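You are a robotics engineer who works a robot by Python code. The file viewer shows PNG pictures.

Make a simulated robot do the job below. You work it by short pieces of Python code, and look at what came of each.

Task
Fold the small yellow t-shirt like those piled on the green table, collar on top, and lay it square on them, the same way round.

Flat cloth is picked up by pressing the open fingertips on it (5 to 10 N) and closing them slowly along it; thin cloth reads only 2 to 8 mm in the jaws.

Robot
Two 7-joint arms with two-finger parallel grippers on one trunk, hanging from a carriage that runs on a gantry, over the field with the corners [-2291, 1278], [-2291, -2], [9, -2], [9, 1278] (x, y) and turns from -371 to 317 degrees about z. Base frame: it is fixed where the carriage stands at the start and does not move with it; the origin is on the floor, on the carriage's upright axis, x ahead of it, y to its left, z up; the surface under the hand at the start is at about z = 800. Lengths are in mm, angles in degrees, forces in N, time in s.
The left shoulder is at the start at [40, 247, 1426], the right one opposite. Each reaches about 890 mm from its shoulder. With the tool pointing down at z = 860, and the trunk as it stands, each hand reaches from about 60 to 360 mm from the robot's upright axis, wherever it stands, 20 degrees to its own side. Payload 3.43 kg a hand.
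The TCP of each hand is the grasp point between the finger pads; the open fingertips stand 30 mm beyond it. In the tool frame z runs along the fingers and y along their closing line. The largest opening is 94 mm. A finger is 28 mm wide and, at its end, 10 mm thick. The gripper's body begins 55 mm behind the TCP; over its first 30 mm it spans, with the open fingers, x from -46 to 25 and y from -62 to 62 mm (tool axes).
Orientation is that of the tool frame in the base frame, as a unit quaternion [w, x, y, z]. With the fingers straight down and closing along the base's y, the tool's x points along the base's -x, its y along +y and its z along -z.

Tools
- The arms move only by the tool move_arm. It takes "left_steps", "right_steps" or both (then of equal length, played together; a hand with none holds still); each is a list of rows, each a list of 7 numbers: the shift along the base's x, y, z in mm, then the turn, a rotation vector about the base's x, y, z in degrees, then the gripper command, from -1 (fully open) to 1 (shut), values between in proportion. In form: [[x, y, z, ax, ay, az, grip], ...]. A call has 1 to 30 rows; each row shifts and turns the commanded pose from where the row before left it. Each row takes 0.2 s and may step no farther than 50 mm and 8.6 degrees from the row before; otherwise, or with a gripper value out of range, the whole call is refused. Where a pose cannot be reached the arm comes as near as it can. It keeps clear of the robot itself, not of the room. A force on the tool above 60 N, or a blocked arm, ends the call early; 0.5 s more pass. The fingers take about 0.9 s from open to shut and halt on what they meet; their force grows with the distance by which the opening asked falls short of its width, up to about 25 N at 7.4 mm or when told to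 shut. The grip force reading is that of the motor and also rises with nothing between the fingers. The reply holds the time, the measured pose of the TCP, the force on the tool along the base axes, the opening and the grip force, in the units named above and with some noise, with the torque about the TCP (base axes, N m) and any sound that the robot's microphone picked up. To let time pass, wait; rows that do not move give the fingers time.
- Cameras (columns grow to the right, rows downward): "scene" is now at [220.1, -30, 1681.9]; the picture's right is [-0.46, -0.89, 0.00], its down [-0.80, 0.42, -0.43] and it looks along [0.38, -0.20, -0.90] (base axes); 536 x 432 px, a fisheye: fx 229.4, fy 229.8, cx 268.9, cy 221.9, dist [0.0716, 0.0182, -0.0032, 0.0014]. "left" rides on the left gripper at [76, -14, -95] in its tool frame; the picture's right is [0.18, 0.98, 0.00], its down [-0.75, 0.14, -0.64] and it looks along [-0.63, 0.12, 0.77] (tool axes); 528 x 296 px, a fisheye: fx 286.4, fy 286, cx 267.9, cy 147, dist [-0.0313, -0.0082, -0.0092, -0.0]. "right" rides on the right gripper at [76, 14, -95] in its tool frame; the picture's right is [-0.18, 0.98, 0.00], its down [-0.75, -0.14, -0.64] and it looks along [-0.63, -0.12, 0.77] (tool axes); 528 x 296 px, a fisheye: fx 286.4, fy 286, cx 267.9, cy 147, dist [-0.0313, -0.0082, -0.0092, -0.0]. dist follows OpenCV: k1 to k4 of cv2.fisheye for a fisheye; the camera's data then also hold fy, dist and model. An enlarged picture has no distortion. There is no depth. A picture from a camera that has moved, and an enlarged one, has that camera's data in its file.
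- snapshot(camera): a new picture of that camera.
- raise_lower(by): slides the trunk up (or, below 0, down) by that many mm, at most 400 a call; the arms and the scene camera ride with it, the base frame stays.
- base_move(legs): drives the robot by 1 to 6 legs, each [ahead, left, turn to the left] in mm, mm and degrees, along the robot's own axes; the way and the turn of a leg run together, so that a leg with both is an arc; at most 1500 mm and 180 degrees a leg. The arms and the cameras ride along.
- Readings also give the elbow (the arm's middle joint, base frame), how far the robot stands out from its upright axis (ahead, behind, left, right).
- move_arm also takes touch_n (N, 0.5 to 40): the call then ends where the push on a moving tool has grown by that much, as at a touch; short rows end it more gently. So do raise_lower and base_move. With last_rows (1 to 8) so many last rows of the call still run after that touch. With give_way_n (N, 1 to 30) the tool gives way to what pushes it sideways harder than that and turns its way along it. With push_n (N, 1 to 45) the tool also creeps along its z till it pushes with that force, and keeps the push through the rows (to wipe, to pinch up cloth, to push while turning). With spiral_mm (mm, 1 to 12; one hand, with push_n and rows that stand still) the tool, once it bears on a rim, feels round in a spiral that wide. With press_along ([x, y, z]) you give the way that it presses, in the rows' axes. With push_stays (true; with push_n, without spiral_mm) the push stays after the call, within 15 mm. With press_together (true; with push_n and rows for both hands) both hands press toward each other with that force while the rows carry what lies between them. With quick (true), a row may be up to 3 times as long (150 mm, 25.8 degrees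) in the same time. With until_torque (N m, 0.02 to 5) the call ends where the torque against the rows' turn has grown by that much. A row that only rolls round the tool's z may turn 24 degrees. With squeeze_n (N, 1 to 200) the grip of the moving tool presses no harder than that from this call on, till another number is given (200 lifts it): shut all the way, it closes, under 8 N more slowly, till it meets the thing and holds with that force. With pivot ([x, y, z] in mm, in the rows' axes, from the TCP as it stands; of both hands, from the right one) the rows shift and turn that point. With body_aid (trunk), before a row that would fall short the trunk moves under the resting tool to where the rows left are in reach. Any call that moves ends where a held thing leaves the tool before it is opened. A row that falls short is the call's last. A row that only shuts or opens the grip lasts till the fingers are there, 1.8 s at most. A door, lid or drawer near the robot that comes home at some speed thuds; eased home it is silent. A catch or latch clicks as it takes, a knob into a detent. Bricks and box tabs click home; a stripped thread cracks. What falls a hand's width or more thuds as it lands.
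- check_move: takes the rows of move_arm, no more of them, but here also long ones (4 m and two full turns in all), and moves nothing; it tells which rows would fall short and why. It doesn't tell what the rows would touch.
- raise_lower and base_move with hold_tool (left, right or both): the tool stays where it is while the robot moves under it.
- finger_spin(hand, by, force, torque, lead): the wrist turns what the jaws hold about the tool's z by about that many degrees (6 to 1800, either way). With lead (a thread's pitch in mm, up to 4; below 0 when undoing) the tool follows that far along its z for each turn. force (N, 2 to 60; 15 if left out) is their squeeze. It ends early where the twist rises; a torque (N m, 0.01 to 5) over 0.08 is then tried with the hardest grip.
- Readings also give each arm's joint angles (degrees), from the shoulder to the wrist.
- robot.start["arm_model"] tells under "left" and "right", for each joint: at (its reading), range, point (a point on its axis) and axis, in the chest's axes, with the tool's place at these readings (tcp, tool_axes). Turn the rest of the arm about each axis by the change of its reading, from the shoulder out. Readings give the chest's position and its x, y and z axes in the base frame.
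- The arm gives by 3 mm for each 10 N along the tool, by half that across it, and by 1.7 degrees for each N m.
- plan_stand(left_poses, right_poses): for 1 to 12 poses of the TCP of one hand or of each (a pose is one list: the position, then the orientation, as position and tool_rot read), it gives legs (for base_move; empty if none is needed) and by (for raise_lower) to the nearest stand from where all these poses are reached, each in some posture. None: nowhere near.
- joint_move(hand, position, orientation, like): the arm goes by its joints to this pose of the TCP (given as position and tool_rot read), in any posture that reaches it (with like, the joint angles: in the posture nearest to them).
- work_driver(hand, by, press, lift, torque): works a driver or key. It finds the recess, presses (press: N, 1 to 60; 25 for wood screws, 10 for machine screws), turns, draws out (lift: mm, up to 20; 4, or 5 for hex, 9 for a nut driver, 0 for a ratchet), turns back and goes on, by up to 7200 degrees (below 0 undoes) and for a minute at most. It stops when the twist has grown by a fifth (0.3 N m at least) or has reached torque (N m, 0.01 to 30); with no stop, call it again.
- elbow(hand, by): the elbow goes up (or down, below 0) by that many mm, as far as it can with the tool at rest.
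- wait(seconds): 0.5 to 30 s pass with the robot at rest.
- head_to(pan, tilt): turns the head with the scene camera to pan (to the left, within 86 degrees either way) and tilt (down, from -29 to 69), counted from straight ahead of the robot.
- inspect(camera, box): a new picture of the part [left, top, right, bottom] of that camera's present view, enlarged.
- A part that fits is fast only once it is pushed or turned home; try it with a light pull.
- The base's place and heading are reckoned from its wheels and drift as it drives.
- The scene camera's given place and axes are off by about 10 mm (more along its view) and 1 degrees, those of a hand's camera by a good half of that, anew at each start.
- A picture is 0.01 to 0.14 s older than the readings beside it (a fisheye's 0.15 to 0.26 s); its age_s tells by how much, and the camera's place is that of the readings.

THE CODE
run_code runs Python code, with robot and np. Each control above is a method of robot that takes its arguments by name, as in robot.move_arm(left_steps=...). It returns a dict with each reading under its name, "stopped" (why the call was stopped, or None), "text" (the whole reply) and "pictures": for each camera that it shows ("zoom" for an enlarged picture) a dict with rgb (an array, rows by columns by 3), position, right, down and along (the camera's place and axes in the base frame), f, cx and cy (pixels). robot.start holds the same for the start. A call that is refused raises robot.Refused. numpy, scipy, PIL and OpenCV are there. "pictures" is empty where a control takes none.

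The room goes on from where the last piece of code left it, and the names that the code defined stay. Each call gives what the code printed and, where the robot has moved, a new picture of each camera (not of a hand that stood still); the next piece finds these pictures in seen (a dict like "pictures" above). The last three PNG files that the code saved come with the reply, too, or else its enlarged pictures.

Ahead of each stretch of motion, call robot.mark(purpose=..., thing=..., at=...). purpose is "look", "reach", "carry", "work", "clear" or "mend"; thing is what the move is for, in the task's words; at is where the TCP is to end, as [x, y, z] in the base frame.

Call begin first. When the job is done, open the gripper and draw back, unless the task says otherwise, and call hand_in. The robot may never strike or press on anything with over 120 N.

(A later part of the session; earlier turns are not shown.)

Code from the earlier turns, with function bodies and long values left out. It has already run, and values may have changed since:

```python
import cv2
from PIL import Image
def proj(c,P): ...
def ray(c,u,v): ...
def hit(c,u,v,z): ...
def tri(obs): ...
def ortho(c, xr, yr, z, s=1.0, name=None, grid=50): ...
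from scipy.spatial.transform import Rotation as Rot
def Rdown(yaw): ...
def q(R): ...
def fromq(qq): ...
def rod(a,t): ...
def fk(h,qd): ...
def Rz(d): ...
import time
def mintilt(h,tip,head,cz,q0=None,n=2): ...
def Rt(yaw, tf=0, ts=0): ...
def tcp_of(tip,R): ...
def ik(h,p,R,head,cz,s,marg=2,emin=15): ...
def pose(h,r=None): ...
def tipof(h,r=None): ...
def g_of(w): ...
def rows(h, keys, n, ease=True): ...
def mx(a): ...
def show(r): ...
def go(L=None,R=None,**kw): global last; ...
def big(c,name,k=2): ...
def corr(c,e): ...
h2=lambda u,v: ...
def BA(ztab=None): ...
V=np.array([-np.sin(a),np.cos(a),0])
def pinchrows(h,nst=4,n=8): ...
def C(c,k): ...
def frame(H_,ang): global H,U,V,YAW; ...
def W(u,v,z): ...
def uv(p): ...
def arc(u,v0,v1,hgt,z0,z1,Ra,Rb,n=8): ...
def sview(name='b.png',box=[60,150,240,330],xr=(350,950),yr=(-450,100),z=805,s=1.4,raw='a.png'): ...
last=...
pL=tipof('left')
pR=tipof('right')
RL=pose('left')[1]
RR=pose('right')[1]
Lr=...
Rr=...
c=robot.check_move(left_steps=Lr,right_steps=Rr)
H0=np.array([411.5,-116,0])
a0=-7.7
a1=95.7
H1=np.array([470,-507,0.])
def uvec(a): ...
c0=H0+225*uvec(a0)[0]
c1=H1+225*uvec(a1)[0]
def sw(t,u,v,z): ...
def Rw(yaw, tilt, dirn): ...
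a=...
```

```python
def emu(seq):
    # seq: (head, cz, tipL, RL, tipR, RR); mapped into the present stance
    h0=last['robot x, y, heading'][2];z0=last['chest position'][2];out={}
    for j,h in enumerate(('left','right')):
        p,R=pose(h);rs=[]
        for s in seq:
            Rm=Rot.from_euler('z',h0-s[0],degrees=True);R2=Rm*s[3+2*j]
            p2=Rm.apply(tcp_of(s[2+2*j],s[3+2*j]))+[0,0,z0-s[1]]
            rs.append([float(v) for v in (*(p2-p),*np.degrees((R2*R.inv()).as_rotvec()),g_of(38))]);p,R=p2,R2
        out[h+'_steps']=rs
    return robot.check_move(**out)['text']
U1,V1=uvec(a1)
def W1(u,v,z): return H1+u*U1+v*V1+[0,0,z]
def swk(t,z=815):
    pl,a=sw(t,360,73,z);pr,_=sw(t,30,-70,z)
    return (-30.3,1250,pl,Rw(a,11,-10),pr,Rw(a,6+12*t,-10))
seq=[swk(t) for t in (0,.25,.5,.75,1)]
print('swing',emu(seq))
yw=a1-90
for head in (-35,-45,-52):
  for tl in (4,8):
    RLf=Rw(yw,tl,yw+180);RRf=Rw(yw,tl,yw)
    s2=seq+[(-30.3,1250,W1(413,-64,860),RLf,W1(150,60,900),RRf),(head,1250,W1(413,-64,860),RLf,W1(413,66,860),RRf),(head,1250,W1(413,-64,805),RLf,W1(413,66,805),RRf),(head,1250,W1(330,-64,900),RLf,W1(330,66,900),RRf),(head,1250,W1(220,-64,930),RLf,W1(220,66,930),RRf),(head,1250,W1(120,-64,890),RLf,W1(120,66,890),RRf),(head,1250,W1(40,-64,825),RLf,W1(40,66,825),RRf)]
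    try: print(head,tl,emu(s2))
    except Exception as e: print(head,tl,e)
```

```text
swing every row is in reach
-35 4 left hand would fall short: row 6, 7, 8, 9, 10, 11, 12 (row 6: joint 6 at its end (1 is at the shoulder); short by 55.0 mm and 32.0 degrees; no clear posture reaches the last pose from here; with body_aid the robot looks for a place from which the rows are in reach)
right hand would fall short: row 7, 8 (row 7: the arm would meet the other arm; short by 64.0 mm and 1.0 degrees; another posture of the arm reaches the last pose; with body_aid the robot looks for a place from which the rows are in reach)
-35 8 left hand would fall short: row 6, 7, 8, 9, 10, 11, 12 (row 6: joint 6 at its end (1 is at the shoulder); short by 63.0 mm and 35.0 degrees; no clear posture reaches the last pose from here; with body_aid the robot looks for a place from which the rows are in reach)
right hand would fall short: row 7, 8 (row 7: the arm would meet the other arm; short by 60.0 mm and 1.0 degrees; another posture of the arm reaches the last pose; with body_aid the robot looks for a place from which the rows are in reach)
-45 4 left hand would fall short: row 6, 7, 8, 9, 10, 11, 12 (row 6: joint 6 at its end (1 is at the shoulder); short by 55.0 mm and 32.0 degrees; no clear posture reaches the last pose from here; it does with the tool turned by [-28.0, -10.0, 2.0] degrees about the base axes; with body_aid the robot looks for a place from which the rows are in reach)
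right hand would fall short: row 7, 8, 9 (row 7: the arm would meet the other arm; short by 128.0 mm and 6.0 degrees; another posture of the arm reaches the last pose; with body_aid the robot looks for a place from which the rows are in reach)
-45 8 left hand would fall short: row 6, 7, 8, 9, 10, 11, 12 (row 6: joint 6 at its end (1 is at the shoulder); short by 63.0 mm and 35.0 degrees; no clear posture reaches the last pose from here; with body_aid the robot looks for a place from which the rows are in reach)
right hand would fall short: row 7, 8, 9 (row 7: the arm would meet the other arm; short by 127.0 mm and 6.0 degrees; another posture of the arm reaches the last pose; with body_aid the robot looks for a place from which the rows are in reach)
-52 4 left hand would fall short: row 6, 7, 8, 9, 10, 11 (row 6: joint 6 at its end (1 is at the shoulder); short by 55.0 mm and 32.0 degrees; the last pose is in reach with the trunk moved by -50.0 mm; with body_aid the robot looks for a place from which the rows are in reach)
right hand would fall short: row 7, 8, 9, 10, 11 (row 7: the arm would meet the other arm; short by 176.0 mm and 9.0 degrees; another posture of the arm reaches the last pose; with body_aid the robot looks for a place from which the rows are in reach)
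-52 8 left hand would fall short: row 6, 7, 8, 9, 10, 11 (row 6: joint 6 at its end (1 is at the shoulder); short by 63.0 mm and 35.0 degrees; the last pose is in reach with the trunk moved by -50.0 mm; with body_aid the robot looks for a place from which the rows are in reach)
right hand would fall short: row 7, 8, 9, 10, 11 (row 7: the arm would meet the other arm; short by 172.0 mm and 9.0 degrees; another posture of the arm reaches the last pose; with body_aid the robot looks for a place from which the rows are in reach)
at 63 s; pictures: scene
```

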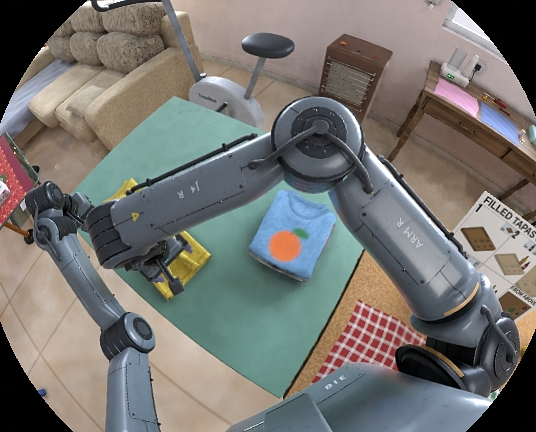

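```python
def caps(h,qd,head,cz):
    p,R,pts,_=fk(h,qd);T=lambda x:Rz(head)@x+[0,0,cz]
    S=[]
    def seg(a,b,r,n): 
        for t in np.linspace(0,1,n): S.append([*T(a+(b-a)*t),r])
    seg(pts[1],pts[3],45,7);seg(pts[3],pts[3],55,1);seg(pts[3],pts[4],38,7);seg(pts[4],pts[5],50,3);seg(pts[5],p-R[:,2]*90,42,3)
    for y in(-35,35): S.append([*T(p+R@[-10,y,-75]),37])
    S.append([*T(p+R@[76,0,-100]),25])
    return np.array(S)
def clear(a,b): return (np.linalg.norm(a[:,None,:3]-b[None,:,:3],axis=2)-a[:,None,3]-b[None,:,3]).min()
def sols(h,tip,R,head,cz):
    out=[]
    for s in ([20,10,-10,90,0,-100,0],[30,40,-50,100,-20,-70,0],[60,50,-80,100,-60,-30,0],[90,30,-105,90,-65,5,0],[90,-10,-110,70,-65,10,0],[100,-10,-130,70,-45,20,0]):
      for j7 in(-90,90):
        e,x,el=ik(h,tcp_of(tip,R),R,head,cz,s[:6]+[j7],marg=4)
        if e<1: out.append(x)
    return out
def pair(tl,Rl,tr,Rr_,head,cz):
    A=sols('left',tl,Rl,head,cz);B=sols('right',tr,Rr_,head,cz)
    if not A or not B: return 'no',len(A),len(B)
    b=max(((clear(caps('left',a,head,cz),caps('right',b,head,cz)),i,j) for i,a in enumerate(A) for j,b in enumerate(B)))
    return int(b[0]),A[b[1]].astype(int).tolist(),B[b[2]].astype(int).tolist()
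t0=time.time()
RLf=Rw(yw-180,3,yw+180);RRf=Rw(yw,7,yw)
for cz in (1220,1280):
  for head in (-32,-40,-48):
    print(cz,head,pair(W1(413,-64,805),RLf,W1(413,66,805),RRf,head,cz))
print(time.time()-t0)
```

```text
1220 -32 (62, [97, 32, -123, 99, -60, 4, 14], [81, -4, -103, 94, -75, -15, 149])
1220 -40 (60, [86, 48, -106, 105, -71, -5, 12], [7, -19, -42, 94, -30, -108, 26])
1220 -48 (60, [69, 61, -85, 111, -80, -12, 12], [18, -16, -66, 89, 32, -106, -16])
1280 -32 (63, [90, 30, -124, 93, -56, 1, 11], [76, -5, -109, 88, -68, -19, 144])
1280 -40 (60, [92, 41, -127, 101, -54, -2, 14], [11, -11, -57, 89, 14, -98, -2])
1280 -48 (60, [90, 54, -125, 107, -56, -7, 14], [59, -18, -92, 70, -80, -34, 120])
6.314386367797852
at 63 s; pictures: none, as the robot has not moved
```

```python
def track(seq,ql,qr):
    for nm,head,cz,tl,Rl,tr,Rr_ in seq:
        el,ql,eL=ik('left',tcp_of(tl,Rl),Rl,head,cz,ql);er,qr,eR=ik('right',tcp_of(tr,Rr_),Rr_,head,cz,qr)
        print(nm,head,cz,'L',el,ql.astype(int).tolist(),int(eL[2]),'R',er,qr.astype(int).tolist(),int(eR[2]),'clr',int(clear(caps('left',ql,head,cz),caps('right',qr,head,cz))))
    return ql,qr
PH=np.array([231,-267,0.])
def WP(d,v,z): return PH-d*U1+v*V1+[0,0,z]
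cz=1250
RLf=Rw(yw-180,3,yw+180);RRf=Rw(yw,6,yw)
RLe=Rw(yw-180,12,-60);RRe=Rw(yw,14,-30)
seq=[('F0',-30.3,cz,W1(413,-64,805),RLf,W1(413,66,805),RRf),('F.3',-30.3,cz,W1(330,-64,900),RLf,W1(330,66,900),RRf),('F.5',-30.3,cz,W1(260,-64,930),RLf,W1(260,66,930),RRf),
('F.5',-55,cz,W1(260,-64,930),RLf,W1(260,66,930),RRf),('F.7',-55,cz,W1(130,-64,900),RLe,W1(130,66,900),RRe),('F1',-55,cz,W1(40,-64,825),RLe,W1(40,66,825),RRe),
('pick',-55,cz,W1(215,-64,810),RLf,W1(215,66,810),RRf),('lift',-55,cz,W1(130,-64,1000),RLf,W1(130,66,1000),RRf),
('over',-55,cz,WP(190,-64,1100),RLf,WP(190,66,1100),RRf),('over',-70,1400,WP(190,-64,1100),RLf,WP(190,66,1100),RRf),('down',-70,1400,WP(10,-64,885),RLf,WP(10,66,885),RRf),('down',-55,1330,WP(10,-64,885),RLf,WP(10,66,885),RRf),('down',-70,1300,WP(10,-64,885),RLf,WP(10,66,885),RRf)]
_=track(seq,[90,30,-120,95,-58,0,12],[80,-4,-105,90,-70,-15,145])
```

```text
F0 -30.3 1250 L 0.0 [91, 29, -120, 94, -60, 2, 11] 1242 R 0.0 [79, -3, -106, 91, -72, -16, 148] 1179 clr 50
F.3 -30.3 1250 L 0.0 [99, 19, -114, 86, -69, 13, 13] 1290 R 0.0 [89, 10, -99, 101, -78, -8, 145] 1239 clr 48
F.5 -30.3 1250 L 0.0 [100, 7, -114, 69, -71, 21, 9] 1299 R 0.0 [92, 18, -97, 102, -79, -3, 137] 1260 clr 48
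F.5 -55 1250 L 0.0 [105, 46, -116, 100, -72, 10, 24] 1304 R 0.0 [94, -13, -100, 76, -75, 4, 118] 1269 clr 51
F.7 -55 1250 L 0.0 [99, 32, -116, 84, -61, 1, 24] 1284 R 0.0 [93, -5, -107, 71, -66, -2, 107] 1261 clr 50
F1 -55 1250 L 0.0 [88, 11, -122, 49, -54, 11, 16] 1223 R 0.0 [84, -8, -113, 48, -58, 3, 89] 1206 clr 45
pick -55 1250 L 0.0 [93, 34, -122, 83, -58, 9, 20] 1247 R 0.0 [82, -13, -108, 62, -66, -1, 106] 1194 clr 45
lift -55 1250 L 0.0 [109, 23, -120, 69, -75, 27, 16] 1341 R 0.0 [101, -8, -99, 60, -80, 14, 98] 1306 clr 43
over -55 1250 L 0.0 [117, 1, -110, 66, -82, 35, 34] 1394 R 0.0 [117, 30, -101, 102, -82, 22, 102] 1385 clr 45
over -70 1400 L 0.0 [105, 26, -114, 90, -70, 15, 50] 1470 R 0.0 [102, 9, -108, 88, -68, 12, 94] 1461 clr 54
down -70 1400 L 0.0 [83, 37, -126, 111, -51, -16, 54] 1349 R 0.0 [78, 0, -119, 96, -56, -17, 109] 1315 clr 49
down -55 1330 L 0.0 [90, 22, -119, 107, -60, -6, 53] 1317 R 0.0 [86, 15, -116, 116, -62, -18, 126] 1295 clr 53
down -70 1300 L 0.0 [95, 42, -121, 123, -62, -10, 63] 1308 R 0.0 [89, 2, -111, 108, -64, -10, 118] 1282 clr 52
at 63 s; pictures: none, as the robot has not moved
```

```python
cz=1220
seq=[]
for t in (0,.2,.4,.6,.8,1):
    pl,a=sw(t,345,73,806);pr,_=sw(t,30,-70,806)
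    seq.append((t,-30.3,cz,pl,Rw(a-180,13-10*t,-8),pr,Rw(a,3+11*t,-8)))
_=track(seq,[90,10,-105,40,-65,10,-70],last['right_joint angles'])
print(ik('left',tcp_of(W(345,73,890),Rw(-187.7,13,-8)),Rw(-187.7,13,-8),-30.3,cz,[95,10,-105,40,-65,10,-70]))
```

```text
0 -30.3 1220 L 0.0 [82, 17, -104, 31, -65, 1, -50] 1165 R 0.0 [93, -3, -117, 80, -63, 4, 152] 1223 clr 171
0.2 -30.3 1220 L 0.0 [81, 26, -96, 49, -69, -8, -24] 1164 R 0.0 [97, 4, -125, 78, -54, 9, 124] 1243 clr 220
0.4 -30.3 1220 L 0.0 [78, 33, -90, 68, -74, -14, 7] 1155 R 0.0 [99, 5, -134, 70, -45, 17, 97] 1251 clr 221
0.6 -30.3 1220 L 0.0 [74, 35, -87, 84, -80, -19, 43] 1142 R 0.0 [98, 3, -144, 60, -36, 25, 75] 1245 clr 235
0.8 -30.3 1220 L 0.0 [77, 29, -93, 97, -82, -18, 83] 1147 R 0.0 [95, 2, -145, 50, -35, 29, 50] 1224 clr 198
1 -30.3 1220 L 0.0 [79, 16, -98, 102, -82, -16, 122] 1152 R 0.0 [95, 3, -145, 50, -33, 27, 30] 1224 clr 156
(0.0, array([  91.,   21., -103.,   41.,  -72.,    1.,  -46.]), array([ 489.,  110., 1216.]))
at 63 s; pictures: none, as the robot has not moved
```

```python
robot.mark(purpose='reach',thing='yellow t-shirt: folded edges, to swing it round',at=[float(v) for v in W(338,73,915)])
last=robot.raise_lower(by=80,hold_tool='right');show(last)
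Rp=Rw(-187.7,13,-8)
last=robot.joint_move(hand='left',position=[float(v) for v in tcp_of(W(345,73,888),Rp)],orientation=[float(v) for v in q(Rp)],like=[91,21,-103,41,-72,1,-46]);show(last)
```

```text
left tip [750.7 -67.7 949.3] F [-0.9, -0.3, -2.3] w 38.1 gf 0.0 q [47.7, 2.2, 11.6, 72.0, -16.7, -106.9, 27.9] elb [402.0, 76.0, 1014.0]
right tip [ 456.1 -119.3  857.4] F [0.3, 0.6, -1.1] w 93.7 gf 0.1 q [97.6, -11.2, -112.6, 78.2, -65.2, 6.6, 158.5] elb [240.0, -313.0, 1250.0]
stopped None base [-0.2, -1.6, -30.3] chest [-0.0, 1.2, 1218.8]
left tip [762.2 -90.  888.4] F [0.2, 1.1, -1.6] w 38.1 gf 0.1 q [90.4, 20.4, -103.7, 40.0, -72.1, 1.6, -46.2] elb [487.0, 108.0, 1214.0]
right tip [ 455.5 -119.5  858.1] F [-1.4, 2.0, -2.5] w 93.7 gf 0.0 q [97.7, -11.2, -112.6, 78.2, -65.1, 6.5, 158.6] elb [240.0, -313.0, 1251.0]
stopped None base [-0.3, -1.6, -30.3] chest [-0.5, 1.1, 1219.8]
at 69 s; pictures: scene, left
```

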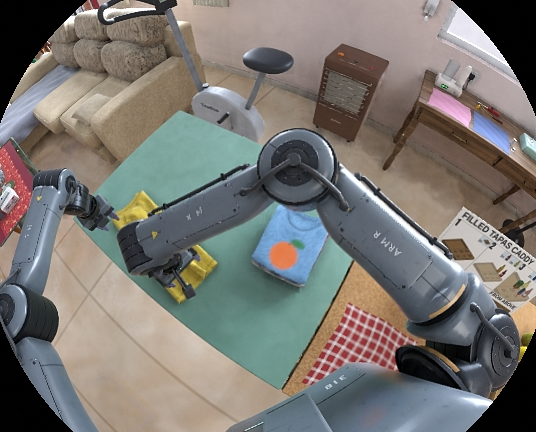

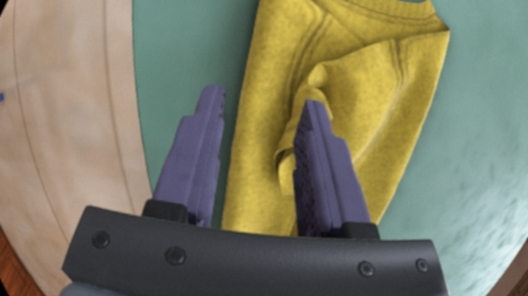

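```python
cl=C(seen['left'],'l')
def yellow(c):
    hsv=cv2.cvtColor(np.ascontiguousarray(c['rgb']),cv2.COLOR_RGB2HSV)
    return (hsv[...,0]>17)&(hsv[...,0]<36)&(hsv[...,1]>115)
m=yellow(cl)
for row in (10,40,70,100,130,160,200):
    xs=np.where(m[row,200:470])[0]+200
    print(row,uv(hit(cl,xs[0],row,806)),uv(hit(cl,xs[-1],row,806)))
cr=C(robot.snapshot(camera='right')['pictures']['right'],'r');m=yellow(cr)
for row in (30,45,60,80):
    xs=np.where(m[row,100:440])[0]+100
    print('R',row,uv(hit(cr,xs[0],row,806)),uv(hit(cr,xs[-1],row,806)))
ortho(cl,(600,880),(-300,20),806,2,'a.png')
```

```text
10 (np.float64(395.1), np.float64(82.5)) (np.float64(437.2), np.float64(-61.8))
40 (np.float64(371.4), np.float64(82.9)) (np.float64(415.7), np.float64(-83.7))
70 (np.float64(347.4), np.float64(83.6)) (np.float64(385.8), np.float64(-83.3))
100 (np.float64(322.5), np.float64(84.5)) (np.float64(355.9), np.float64(-83.4))
130 (np.float64(296.0), np.float64(84.9)) (np.float64(324.8), np.float64(-82.7))
160 (np.float64(267.1), np.float64(84.8)) (np.float64(291.7), np.float64(-82.3))
200 (np.float64(222.2), np.float64(85.6)) (np.float64(242.4), np.float64(-82.0))
R 30 (np.float64(6.0), np.float64(-84.2)) (np.float64(41.9), np.float64(92.5))
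R 45 (np.float64(18.0), np.float64(-84.7)) (np.float64(53.5), np.float64(92.2))
R 60 (np.float64(30.5), np.float64(-84.5)) (np.float64(65.7), np.float64(92.2))
R 80 (np.float64(47.9), np.float64(-84.9)) (np.float64(79.7), np.float64(65.5))
at 69 s; pictures: a.png
```

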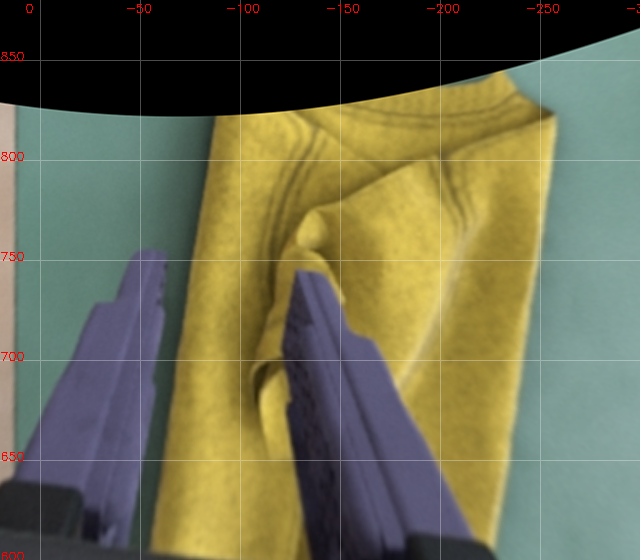

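```python
RLp=Rt(YAW,13,-5)*Rot.from_euler('z',180,degrees=True);RRp=Rt(YAW,3,5)
Lr=rows('left',[(0.6,W(344,71,835),RLp,g_of(32)),(1,W(344,71,809),RLp,g_of(32))],8)
Rr=rows('right',[(0.6,W(30,-69,835),RRp,g_of(32)),(1,W(30,-71,807),RRp,g_of(32))],8)
c=robot.check_move(left_steps=Lr,right_steps=Rr);print(c['text'],mx(Lr),mx(Rr))
if 'short' not in c['text']:
    robot.mark(purpose='reach',thing='yellow t-shirt: pinch the folded edges',at=[float(v) for v in W(338,73,835)])
    go(Lr,Rr)
    a=robot.inspect(camera='left',box=[180,10,350,160]);b=robot.inspect(camera='right',box=[180,10,350,140])
```

```text
every row is in reach (np.float64(13.2), np.float64(1.4)) (np.float64(21.4), np.float64(1.5))
left tip [762.5 -91.5 808.5] F [0.7, 1.2, -0.5] w 32.1 gf 0.0 q [82.0, 22.3, -102.2, 39.2, -61.1, 2.1, -47.6] elb [486.0, 121.0, 1168.0]
right tip [ 432.5 -190.2  806.3] F [-0.3, 2.2, 1.4] w 32.2 gf 0.0 q [92.6, 1.0, -116.3, 82.6, -58.6, 5.4, 150.5] elb [217.0, -383.0, 1222.0]
stopped None base [-0.2, -1.6, -30.3] chest [0.0, 1.2, 1220.3]
["left joints allow a turn about the tool's z of: [150.0, -360.0]", "right joints allow a turn about the tool's z of: [30.0, -340.0]"]
at 71 s; pictures: scene, right, left, 101_zoom.png, 102_zoom.png
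```

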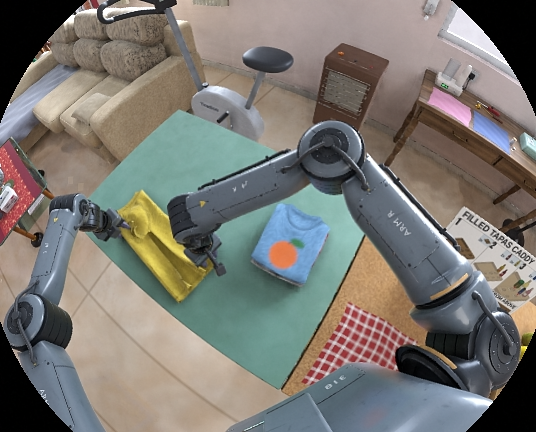

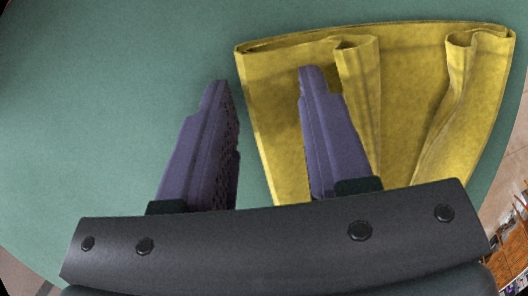

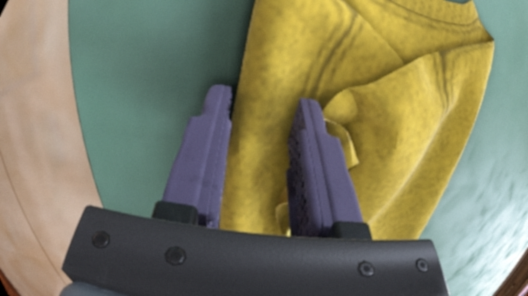

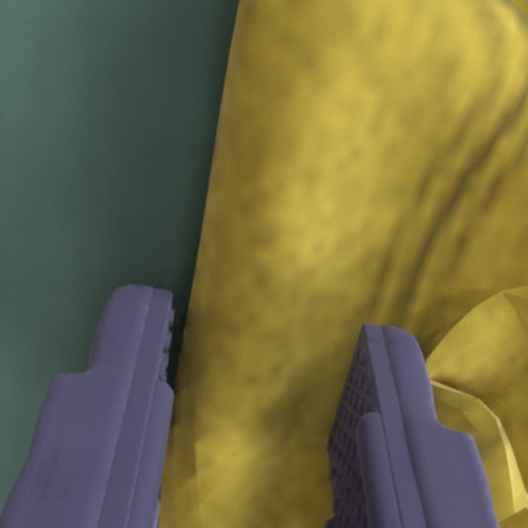

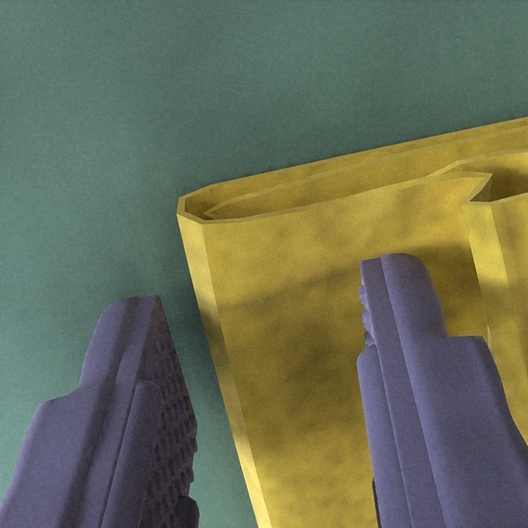

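```python
go(pinchrows('left',5,6),pinchrows('right',5,6),push_n=7)
a=robot.inspect(camera='left',box=[180,10,350,160]);b=robot.inspect(camera='right',box=[180,10,350,140])
```

```text
left tip [766.3 -95.4 806.1] F [-1.9, -1.7, 7.4] w 4.3 gf 25.2 q [81.6, 20.7, -102.7, 36.1, -60.6, 3.4, -48.7] elb [483.0, 112.0, 1166.0]
right tip [ 435.2 -189.8  803.9] F [-1.1, 0.9, 7.0] w 3.9 gf 25.2 q [92.0, 0.9, -116.1, 81.8, -58.5, 5.4, 150.0] elb [217.0, -382.0, 1218.0]
stopped None base [-0.2, -1.6, -30.3] chest [1.0, 0.7, 1220.3]
["left joints allow a turn about the tool's z of: [150.0, -360.0]", "right joints allow a turn about the tool's z of: [30.0, -340.0]"]
at 75 s; pictures: scene, right, left, 105_zoom.png, 106_zoom.png
```

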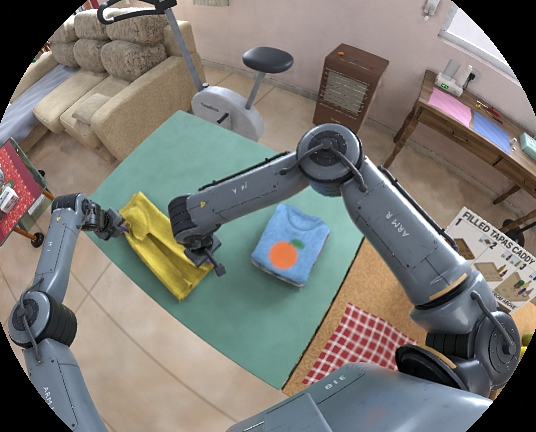

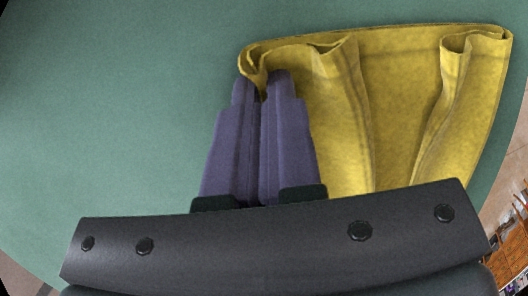

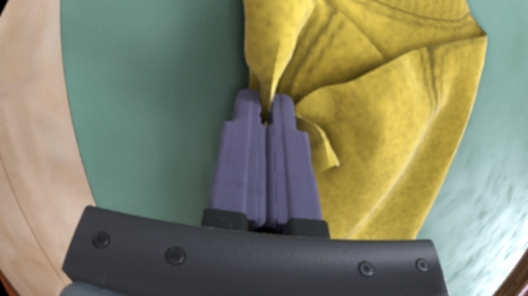

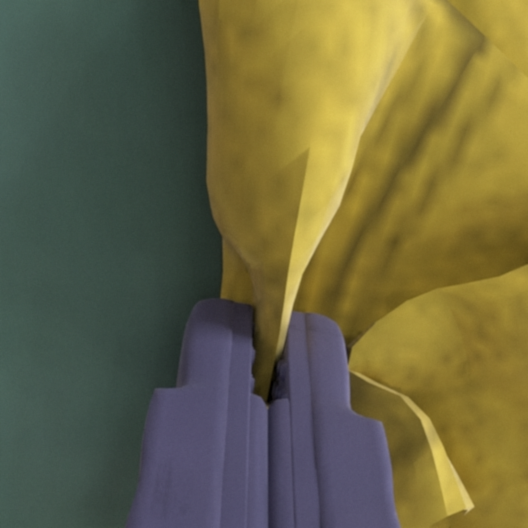

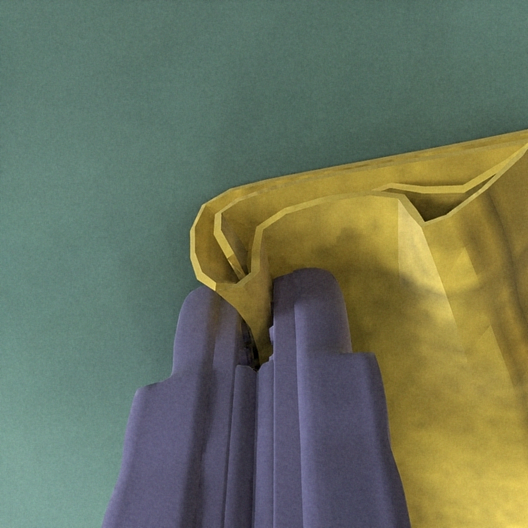

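```python
gL=uv(tipof('left'));gR=uv(tipof('right'));print(gL,gR)
def swL(t): 
    p,a=sw(t,gL[0],gL[1]+2,813);return p,Rw(a,13-10*t,-8)*Rot.from_euler('x',0,degrees=True)
def swRot(t,tilt,ts,flip):
    a=a0+(a1-a0)*t;d=np.radians(-8)
    return Rot.from_rotvec(np.radians(tilt)*np.array([np.sin(d),-np.cos(d),0]))*Rt(a,0,ts)*Rot.from_euler('z',180*flip,degrees=True)
def swkeys(ts_,t0,t1):
    kl=[((t-t0)/(t1-t0),sw(t,gL[0],gL[1]+2,813)[0],swRot(t,13-11*t,-5*(1-t),1),1) for t in ts_]
    kr=[((t-t0)/(t1-t0),sw(t,gR[0],gR[1]-2,811)[0],swRot(t,3+10*t,5*(1-t),0),1) for t in ts_]
    return kl,kr
kl,kr=swkeys([.02,.1,.2,.3,.4,.5],0,.5)
kl[0]=(0.1,)+kl[0][1:];kr[0]=(0.1,)+kr[0][1:];kl[1]=(0.26,)+kl[1][1:];kr[1]=(0.26,)+kr[1][1:];kl[2]=(0.44,)+kl[2][1:];kr[2]=(0.44,)+kr[2][1:];kl[3]=(0.62,)+kl[3][1:];kr[3]=(0.62,)+kr[3][1:]
Lr=rows('left',kl,16);Rr=rows('right',kr,16)
c=robot.check_move(left_steps=Lr,right_steps=Rr);print(c['text'],mx(Lr),mx(Rr))
if 'short' not in c['text']:
    robot.mark(purpose='work',thing='yellow t-shirt: swing it round like the pile',at=[float(v) for v in sw(1,gL[0],gL[1],843)[0]])
    go(Lr,Rr)
    zz=sview(box=[100,160,290,350],xr=(250,850),yr=(-550,50),raw='a.png')
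```

```text
(np.float64(348.9), np.float64(68.0)) (np.float64(33.3), np.float64(-70.0))
every row is in reach (np.float64(14.3), np.float64(4.6)) (np.float64(20.7), np.float64(4.6))
left tip [626.  -75.8 808.1] F [-0.2, -0.5, -1.7] w 4.2 gf 24.9 q [76.9, 36.2, -90.6, 78.7, -74.0, -16.2, 24.2] elb [491.0, 204.0, 1157.0]
right tip [ 497.5 -399.5  807.5] F [0.2, 3.0, -1.1] w 3.9 gf 25.2 q [92.6, 6.6, -126.2, 57.1, -53.8, 18.8, 73.3] elb [199.0, -414.0, 1220.0]
stopped None base [-0.2, -1.6, -30.3] chest [0.1, 1.0, 1223.4]
["left joints allow a turn about the tool's z of: [220.0, -150.0]", "right joints allow a turn about the tool's z of: [120.0, -260.0]"]
at 79 s; pictures: scene, right, left, a.png, b.png
```

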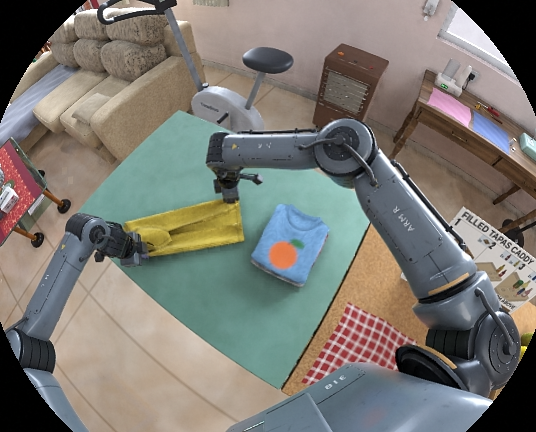

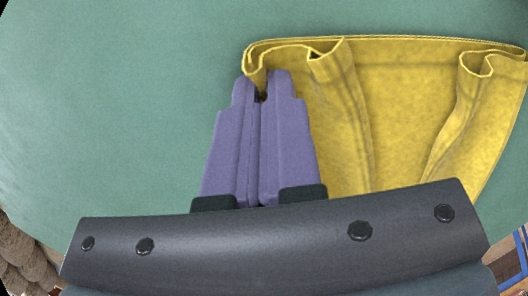

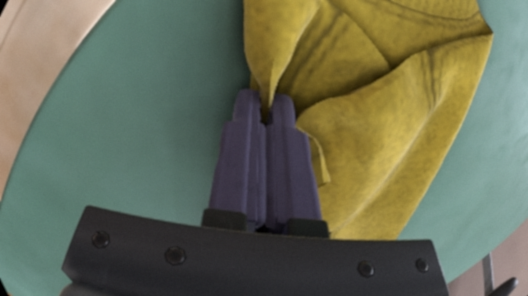

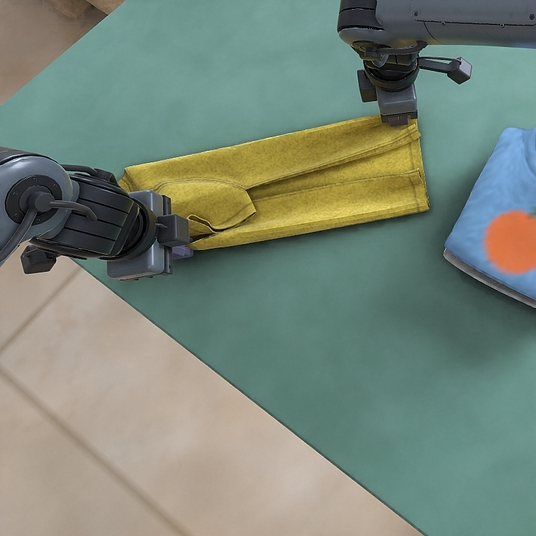

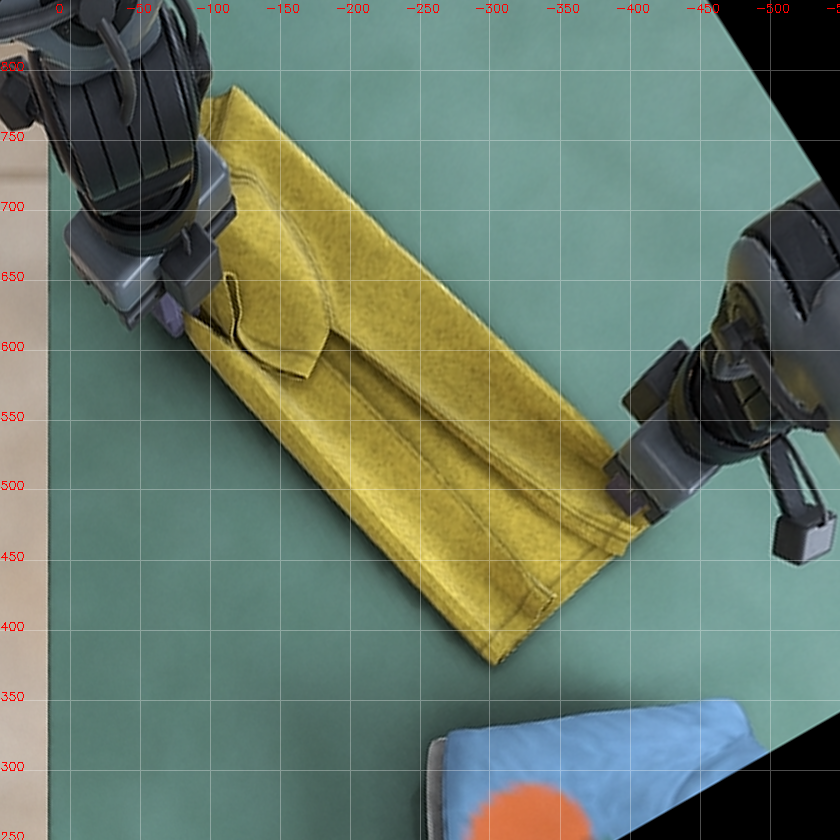

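```python
kl,kr=swkeys([.6,.7,.8,.9,1.],.5,1.)
kl=[(k[0],k[1]+[0,0,-3],k[2],1) for k in kl];kr=[(k[0],k[1]+[0,0,-2],k[2],1) for k in kr]
Lr=rows('left',kl,16);Rr=rows('right',kr,16)
c=robot.check_move(left_steps=Lr,right_steps=Rr);print(c['text'],mx(Lr),mx(Rr))
if 'short' not in c['text']:
    go(Lr,Rr)
    zz=sview(box=[130,160,330,340],xr=(100,650),yr=(-580,20),raw='a.png')
```

```text
every row is in reach (np.float64(22.6), np.float64(4.2)) (np.float64(8.7), np.float64(4.2))
left tip [ 365.9 -166.5  810.1] F [1.6, 0.4, -1.7] w 4.2 gf 24.9 q [90.8, 13.7, -111.4, 104.5, -70.0, -6.2, 125.5] elb [475.0, 71.0, 1211.0]
right tip [ 538.4 -466.4  809.5] F [0.9, 0.9, -1.7] w 3.7 gf 25.1 q [89.2, 6.5, -124.8, 43.5, -50.7, 18.5, 12.0] elb [199.0, -413.0, 1195.0]
stopped None base [-0.2, -1.6, -30.3] chest [-0.1, 1.2, 1217.4]
["left joints allow a turn about the tool's z of: [310.0, -50.0]", "right joints allow a turn about the tool's z of: [360.0, -200.0]"]
at 84 s; pictures: scene, right, left, a.png, b.png
```

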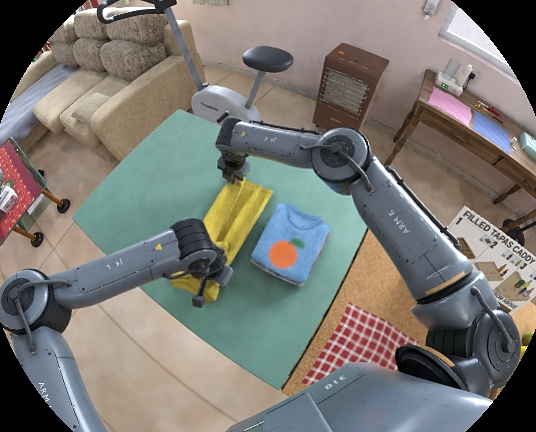

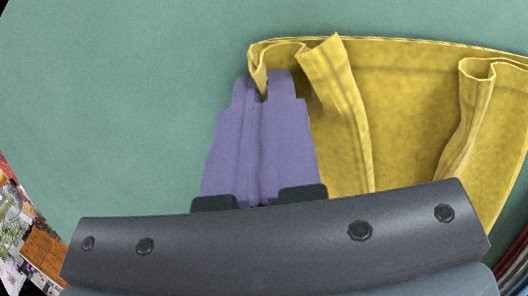

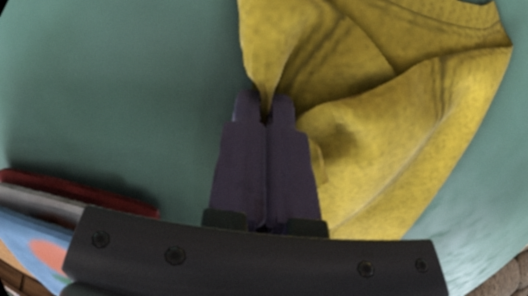

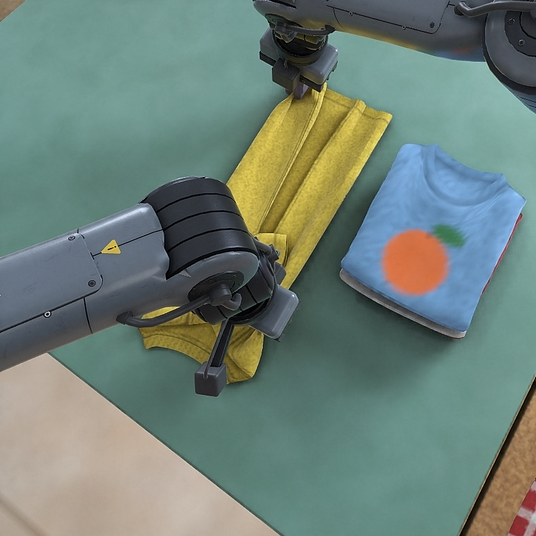

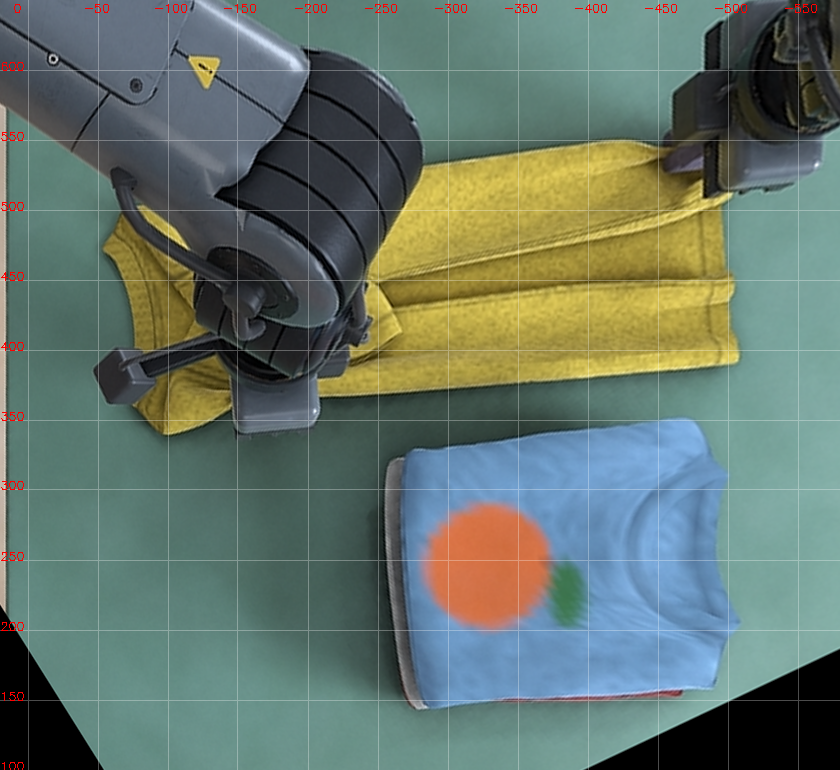

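```python
frame((470,-505),95.7)
pL=tipof('left');pR=tipof('right');RL=pose('left')[1];RR=pose('right')[1]
RR2=Rw(95.7,9,-8)
Lr=rows('left',[(0.2,pL+[0,0,-4],RL,1),(0.7,pL+[0,0,-4]+2*V,RL,g_of(32)),(1,pL+[0,0,28]+3*V,RL,g_of(32))],10,ease=False)
Rr=rows('right',[(0.2,pR+[0,0,-2],RR2,1),(0.7,pR+[0,0,0]-3*V,RR2,g_of(32)),(1,pR+[0,0,30]-4*V,RR2,g_of(32))],10,ease=False)
for a in (Lr,Rr):
    for i in range(2,10): a[i][6]=g_of(32)
c=robot.check_move(left_steps=Lr,right_steps=Rr);print(c['text'],mx(Lr),mx(Rr))
if 'short' not in c['text']:
    robot.mark(purpose='clear',thing='yellow t-shirt: let go of the edges',at=[float(v) for v in pL+[0,0,58]])
    go(Lr,Rr)
    RLf=Rw(yw-180,3,yw+180);RRf=Rw(yw,6,yw)
    Lr=rows('left',[(0.2,tipof('left')+[10,8,35],Rw(-95,2,-8),g_of(34)),(0.75,W(413,-70,880),RLf,g_of(38)),(1,W(413,-66,875),RLf,g_of(38))],18)
    Rr=rows('right',[(0.2,tipof('right')+[-20,25,40],Rw(85,9,-8),g_of(34)),(0.65,W(230,62,885),Rw(35,7,0),g_of(38)),(1,W(408,68,875),RRf,g_of(38))],18)
    c=robot.check_move(left_steps=Lr,right_steps=Rr);print(c['text'],mx(Lr),mx(Rr))
    if 'short' not in c['text']:
        robot.mark(purpose='reach',thing='yellow t-shirt: both shoulders',at=[float(v) for v in W(413,-66,835)])
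        go(Lr,Rr)
```

```text
every row is in reach (np.float64(14.8), np.float64(0.0)) (np.float64(13.6), np.float64(2.1))
left tip [ 363.4 -167.1  837.4] F [0.2, 0.2, -1.7] w 32.2 gf 0.0 q [94.5, 13.7, -110.8, 107.1, -70.7, -3.2, 128.4] elb [475.0, 72.0, 1234.0]
right tip [ 542.8 -466.4  839.3] F [-1.4, 1.1, -0.9] w 31.7 gf 0.0 q [90.1, -0.5, -129.8, 31.8, -56.6, 29.9, 9.0] elb [218.0, -378.0, 1199.0]
stopped None base [-0.2, -1.6, -30.3] chest [0.2, 1.1, 1218.6]
["left joints allow a turn about the tool's z of: [310.0, -40.0]", "right joints allow a turn about the tool's z of: [180.0, -200.0]"]
every row is in reach (np.float64(26.7), np.float64(10.3)) (np.float64(39.2), np.float64(7.9))
Traceback (most recent call last):
  File "code48", line 19, in <module>
    go(Lr,Rr)
    ~~^^^^^^^
  File "code11", line 37, in go
    last=robot.move_arm(**a,**kw)
Refused: row 6 steps farther than a row can; nothing moved
at 88 s; pictures: scene, right, left
```

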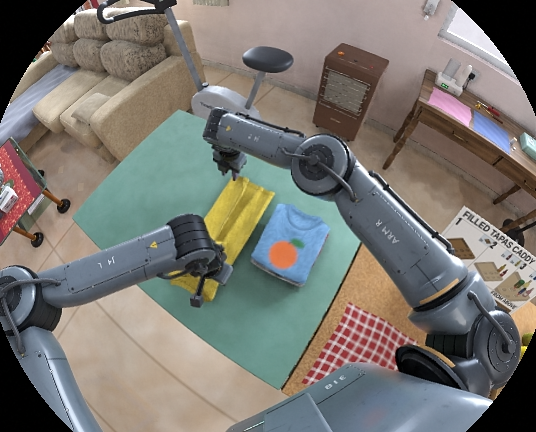

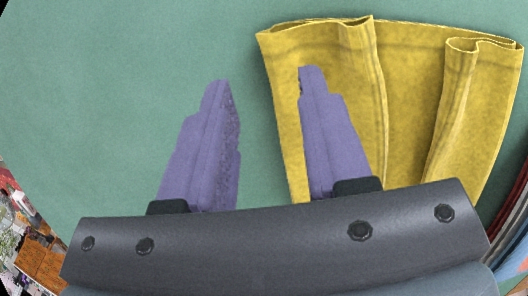

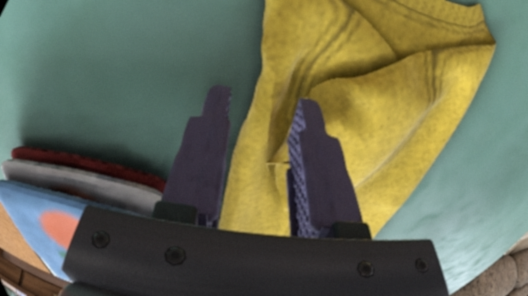

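```python
cr=C(seen['right'],'r');cl=C(seen['left'],'l')
print('hem',uv(hit(cr,256,33,805)),uv(hit(cr,523,45,805)),uv(hit(cr,400,20,803)))
print('top',uv(hit(cl,495,42,805)),uv(hit(cl,480,4,803)))
ortho(cr,(350,600),(-540,-250),805,2,'a.png')
Lr=rows('left',[(0.2,tipof('left')+[10,8,35],Rw(-100,2,-8),g_of(34)),(0.85,W(413,-70,880),RLf,g_of(38)),(1,W(413,-66,875),RLf,g_of(38))],20)
Rr=rows('right',[(0.2,tipof('right')+[-20,25,40],Rw(85,9,-8),g_of(34)),(0.65,W(230,62,885),Rw(35,7,0),g_of(38)),(1,W(408,68,875),RRf,g_of(38))],20)
c=robot.check_move(left_steps=Lr,right_steps=Rr);print(c['text'],mx(Lr),mx(Rr))
if 'short' not in c['text']:
    robot.mark(purpose='reach',thing='yellow t-shirt: both shoulders',at=[float(v) for v in W(413,-66,835)])
    go(Lr,Rr)
```

```text
hem (np.float64(9.2), np.float64(-82.8)) (np.float64(15.3), np.float64(95.8)) (np.float64(7.7), np.float64(-1.0))
top (np.float64(423.4), np.float64(-86.0)) (np.float64(442.9), np.float64(-58.4))
every row is in reach (np.float64(20.1), np.float64(7.3)) (np.float64(35.3), np.float64(7.1))
left tip [493.9 -87.4 875.6] F [-0.5, 1.7, -0.6] w 38.2 gf 0.0 q [109.1, 29.2, -126.2, 103.3, -59.7, 13.3, 17.3] elb [487.0, 170.0, 1304.0]
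right tip [ 361.7 -105.2  875. ] F [-1.5, -0.9, 0.4] w 37.7 gf 0.0 q [95.5, -2.4, -104.2, 101.9, -72.5, -3.4, 158.1] elb [225.0, -362.0, 1245.0]
stopped None base [-0.2, -1.6, -30.3] chest [-0.0, 1.2, 1220.2]
["left joints allow a turn about the tool's z of: [190.0, -160.0]", "right joints allow a turn about the tool's z of: [10.0, -270.0]"]
at 93 s; pictures: scene, right, left, a.png
```

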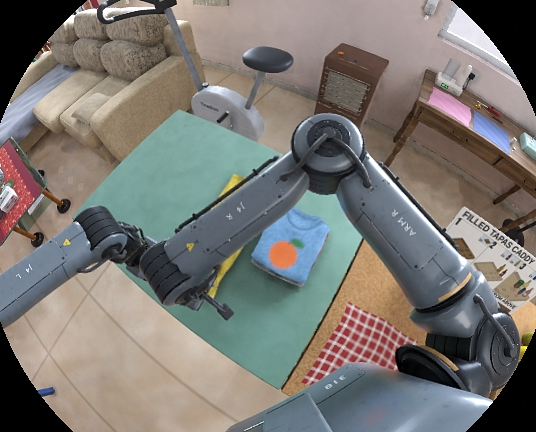

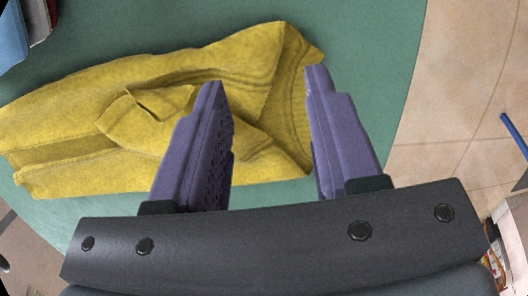

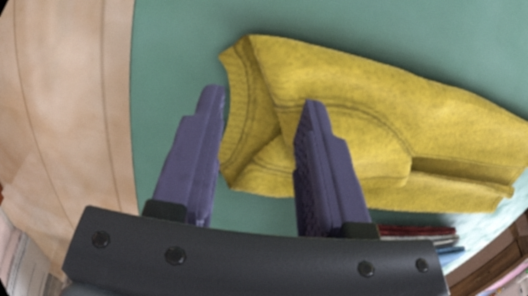

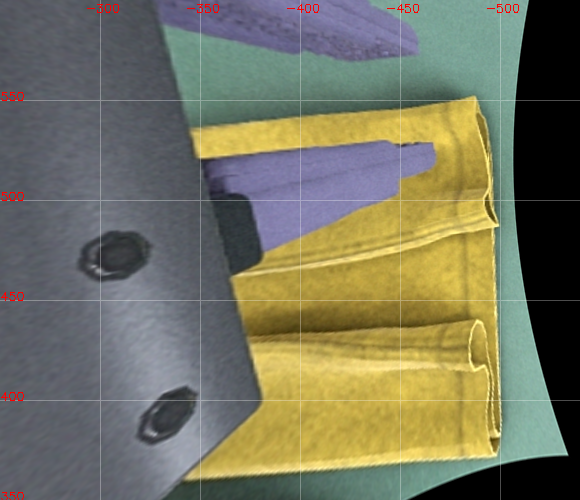

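```python
cr=C(seen['right'],'r');cl=C(seen['left'],'l')
ortho(cr,(300,560),(-330,-20),806,2.5,'a.png');ortho(cl,(300,560),(-330,-20),806,2.5,'b.png')
for n,o in dict(cornerP=[(cr,281,20)],tipP=[(cr,324,57)],cornerM=[(cl,248,33)],tipM=[(cl,219,57)]).items():
    p=hit(*o[0],805);print(n,p.round(),uv(p))
print(tri([(cr,281,20),(cl,292,198)]),tri([(cr,324,57),(cl,230,189)]))
z=robot.inspect(camera='right',box=[90,0,340,190])['pictures']['zoom'];Image.fromarray(z['rgb']).save('c.png')
```

```text
cornerP [350. -94. 805.] (np.float64(421.2), np.float64(78.8))
tipP [381. -64. 805.] (np.float64(447.8), np.float64(45.1))
cornerM [507. -72. 805.] (np.float64(426.8), np.float64(-80.0))
tipM [484. -57. 805.] (np.float64(444.7), np.float64(-58.3))
(array([ 355.06643094, -123.25886843,  819.0923849 ]), [np.float64(30.829279327268623), np.float64(30.829279327268672)]) (array([368.44155801, -79.47281353, 830.02557528]), [np.float64(10.697180085196091), np.float64(10.697180085196102)])
at 93 s; pictures: a.png, b.png, c.png
```

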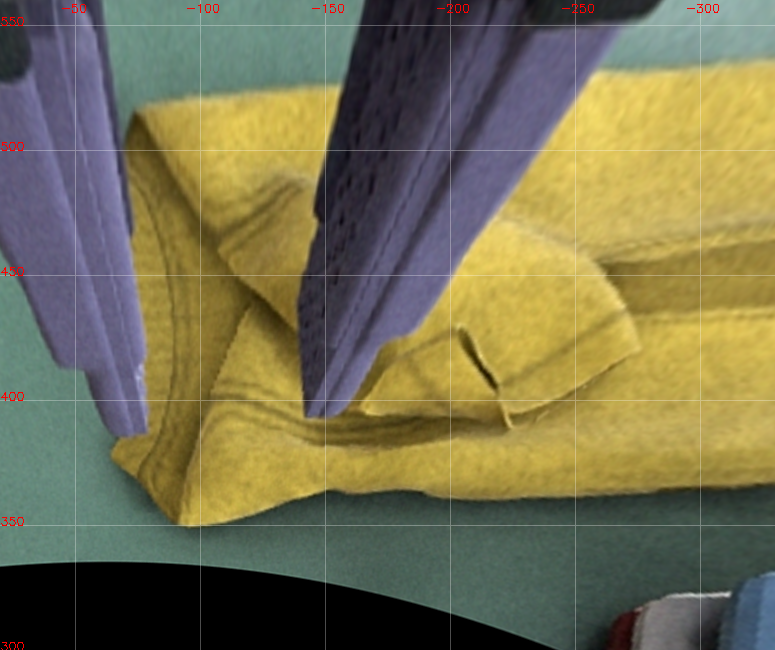

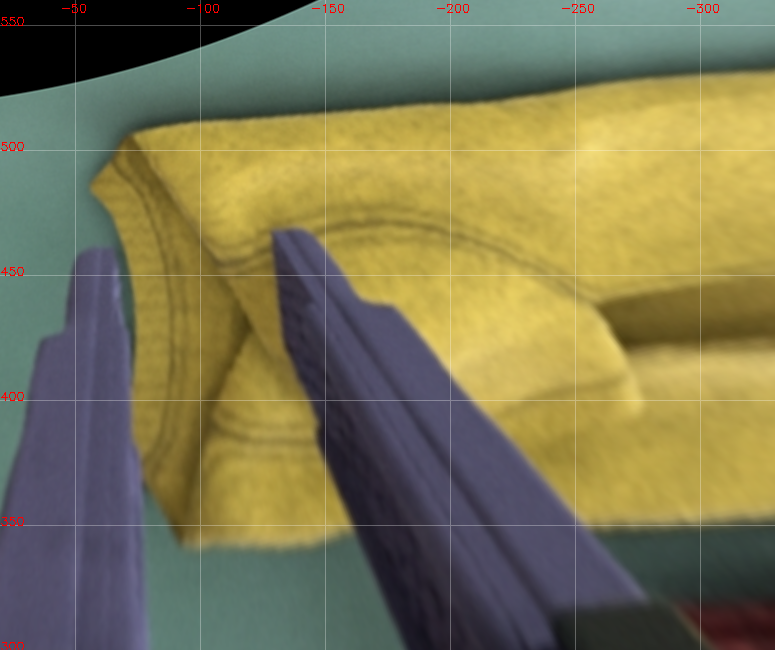

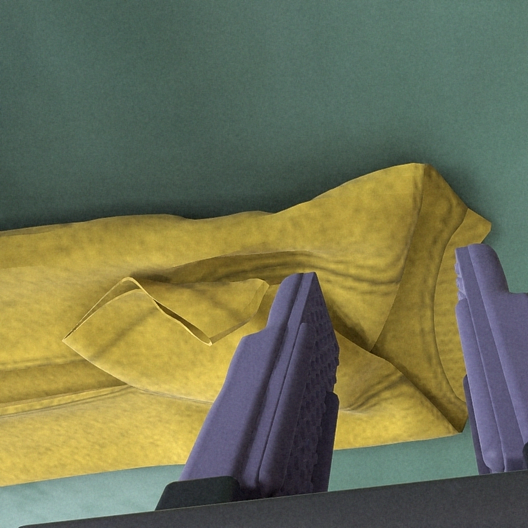

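```python
RLf=Rw(yw-180,2,yw+180);RRf=Rw(yw,4,yw)
Lr=rows('left',[(1,W(410,-69,809),RLf,g_of(38))],6);Rr=rows('right',[(1,W(404,70,809),RRf,g_of(38))],6)
c=robot.check_move(left_steps=Lr,right_steps=Rr);print(c['text'],mx(Lr),mx(Rr))
if 'short' not in c['text']:
    robot.mark(purpose='reach',thing='yellow t-shirt: pinch both shoulders',at=[float(v) for v in W(410,-69,835)])
    go(Lr,Rr)
    go(pinchrows('left',6,7),pinchrows('right',6,7),push_n=8)
    a=robot.inspect(camera='left',box=[180,10,350,160]);b=robot.inspect(camera='right',box=[180,10,350,140])
```

```text
every row is in reach (np.float64(13.9), np.float64(0.2)) (np.float64(13.8), np.float64(0.5))
left tip [498.5 -90.5 809.1] F [-0.8, 0.6, -0.9] w 38.2 gf 0.0 q [99.8, 27.4, -126.1, 97.7, -57.3, 6.6, 14.1] elb [494.0, 154.0, 1255.0]
right tip [ 360.3 -110.7  809.2] F [1.1, 2.2, 0.9] w 37.7 gf 0.0 q [89.5, -4.0, -110.4, 95.8, -68.1, -6.1, 153.6] elb [229.0, -354.0, 1206.0]
stopped None base [-0.2, -1.6, -30.3] chest [0.1, 1.1, 1219.8]
["left joints allow a turn about the tool's z of: [190.0, -170.0]", "right joints allow a turn about the tool's z of: [20.0, -340.0]"]
left tip [499.8 -93.  803.9] F [-1.9, 0.3, 10.7] w 7.2 gf 9.4 q [98.9, 27.8, -125.8, 97.5, -56.6, 5.6, 13.9] elb [495.0, 156.1, 1250.0]
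right tip [ 363.1 -112.   803.4] F [-1.0, -0.6, 7.7] w 6.7 gf 6.5 q [88.7, -4.1, -110.7, 94.8, -67.8, -6.6, 152.8] elb [229.0, -354.0, 1201.0]
stopped None base [-0.2, -1.6, -30.3] chest [0.9, 0.6, 1219.8]
["left joints allow a turn about the tool's z of: [190.0, -170.0]", "right joints allow a turn about the tool's z of: [20.0, -340.0]"]
at 104 s; pictures: scene, right, left, 128_zoom.png, 129_zoom.png
```

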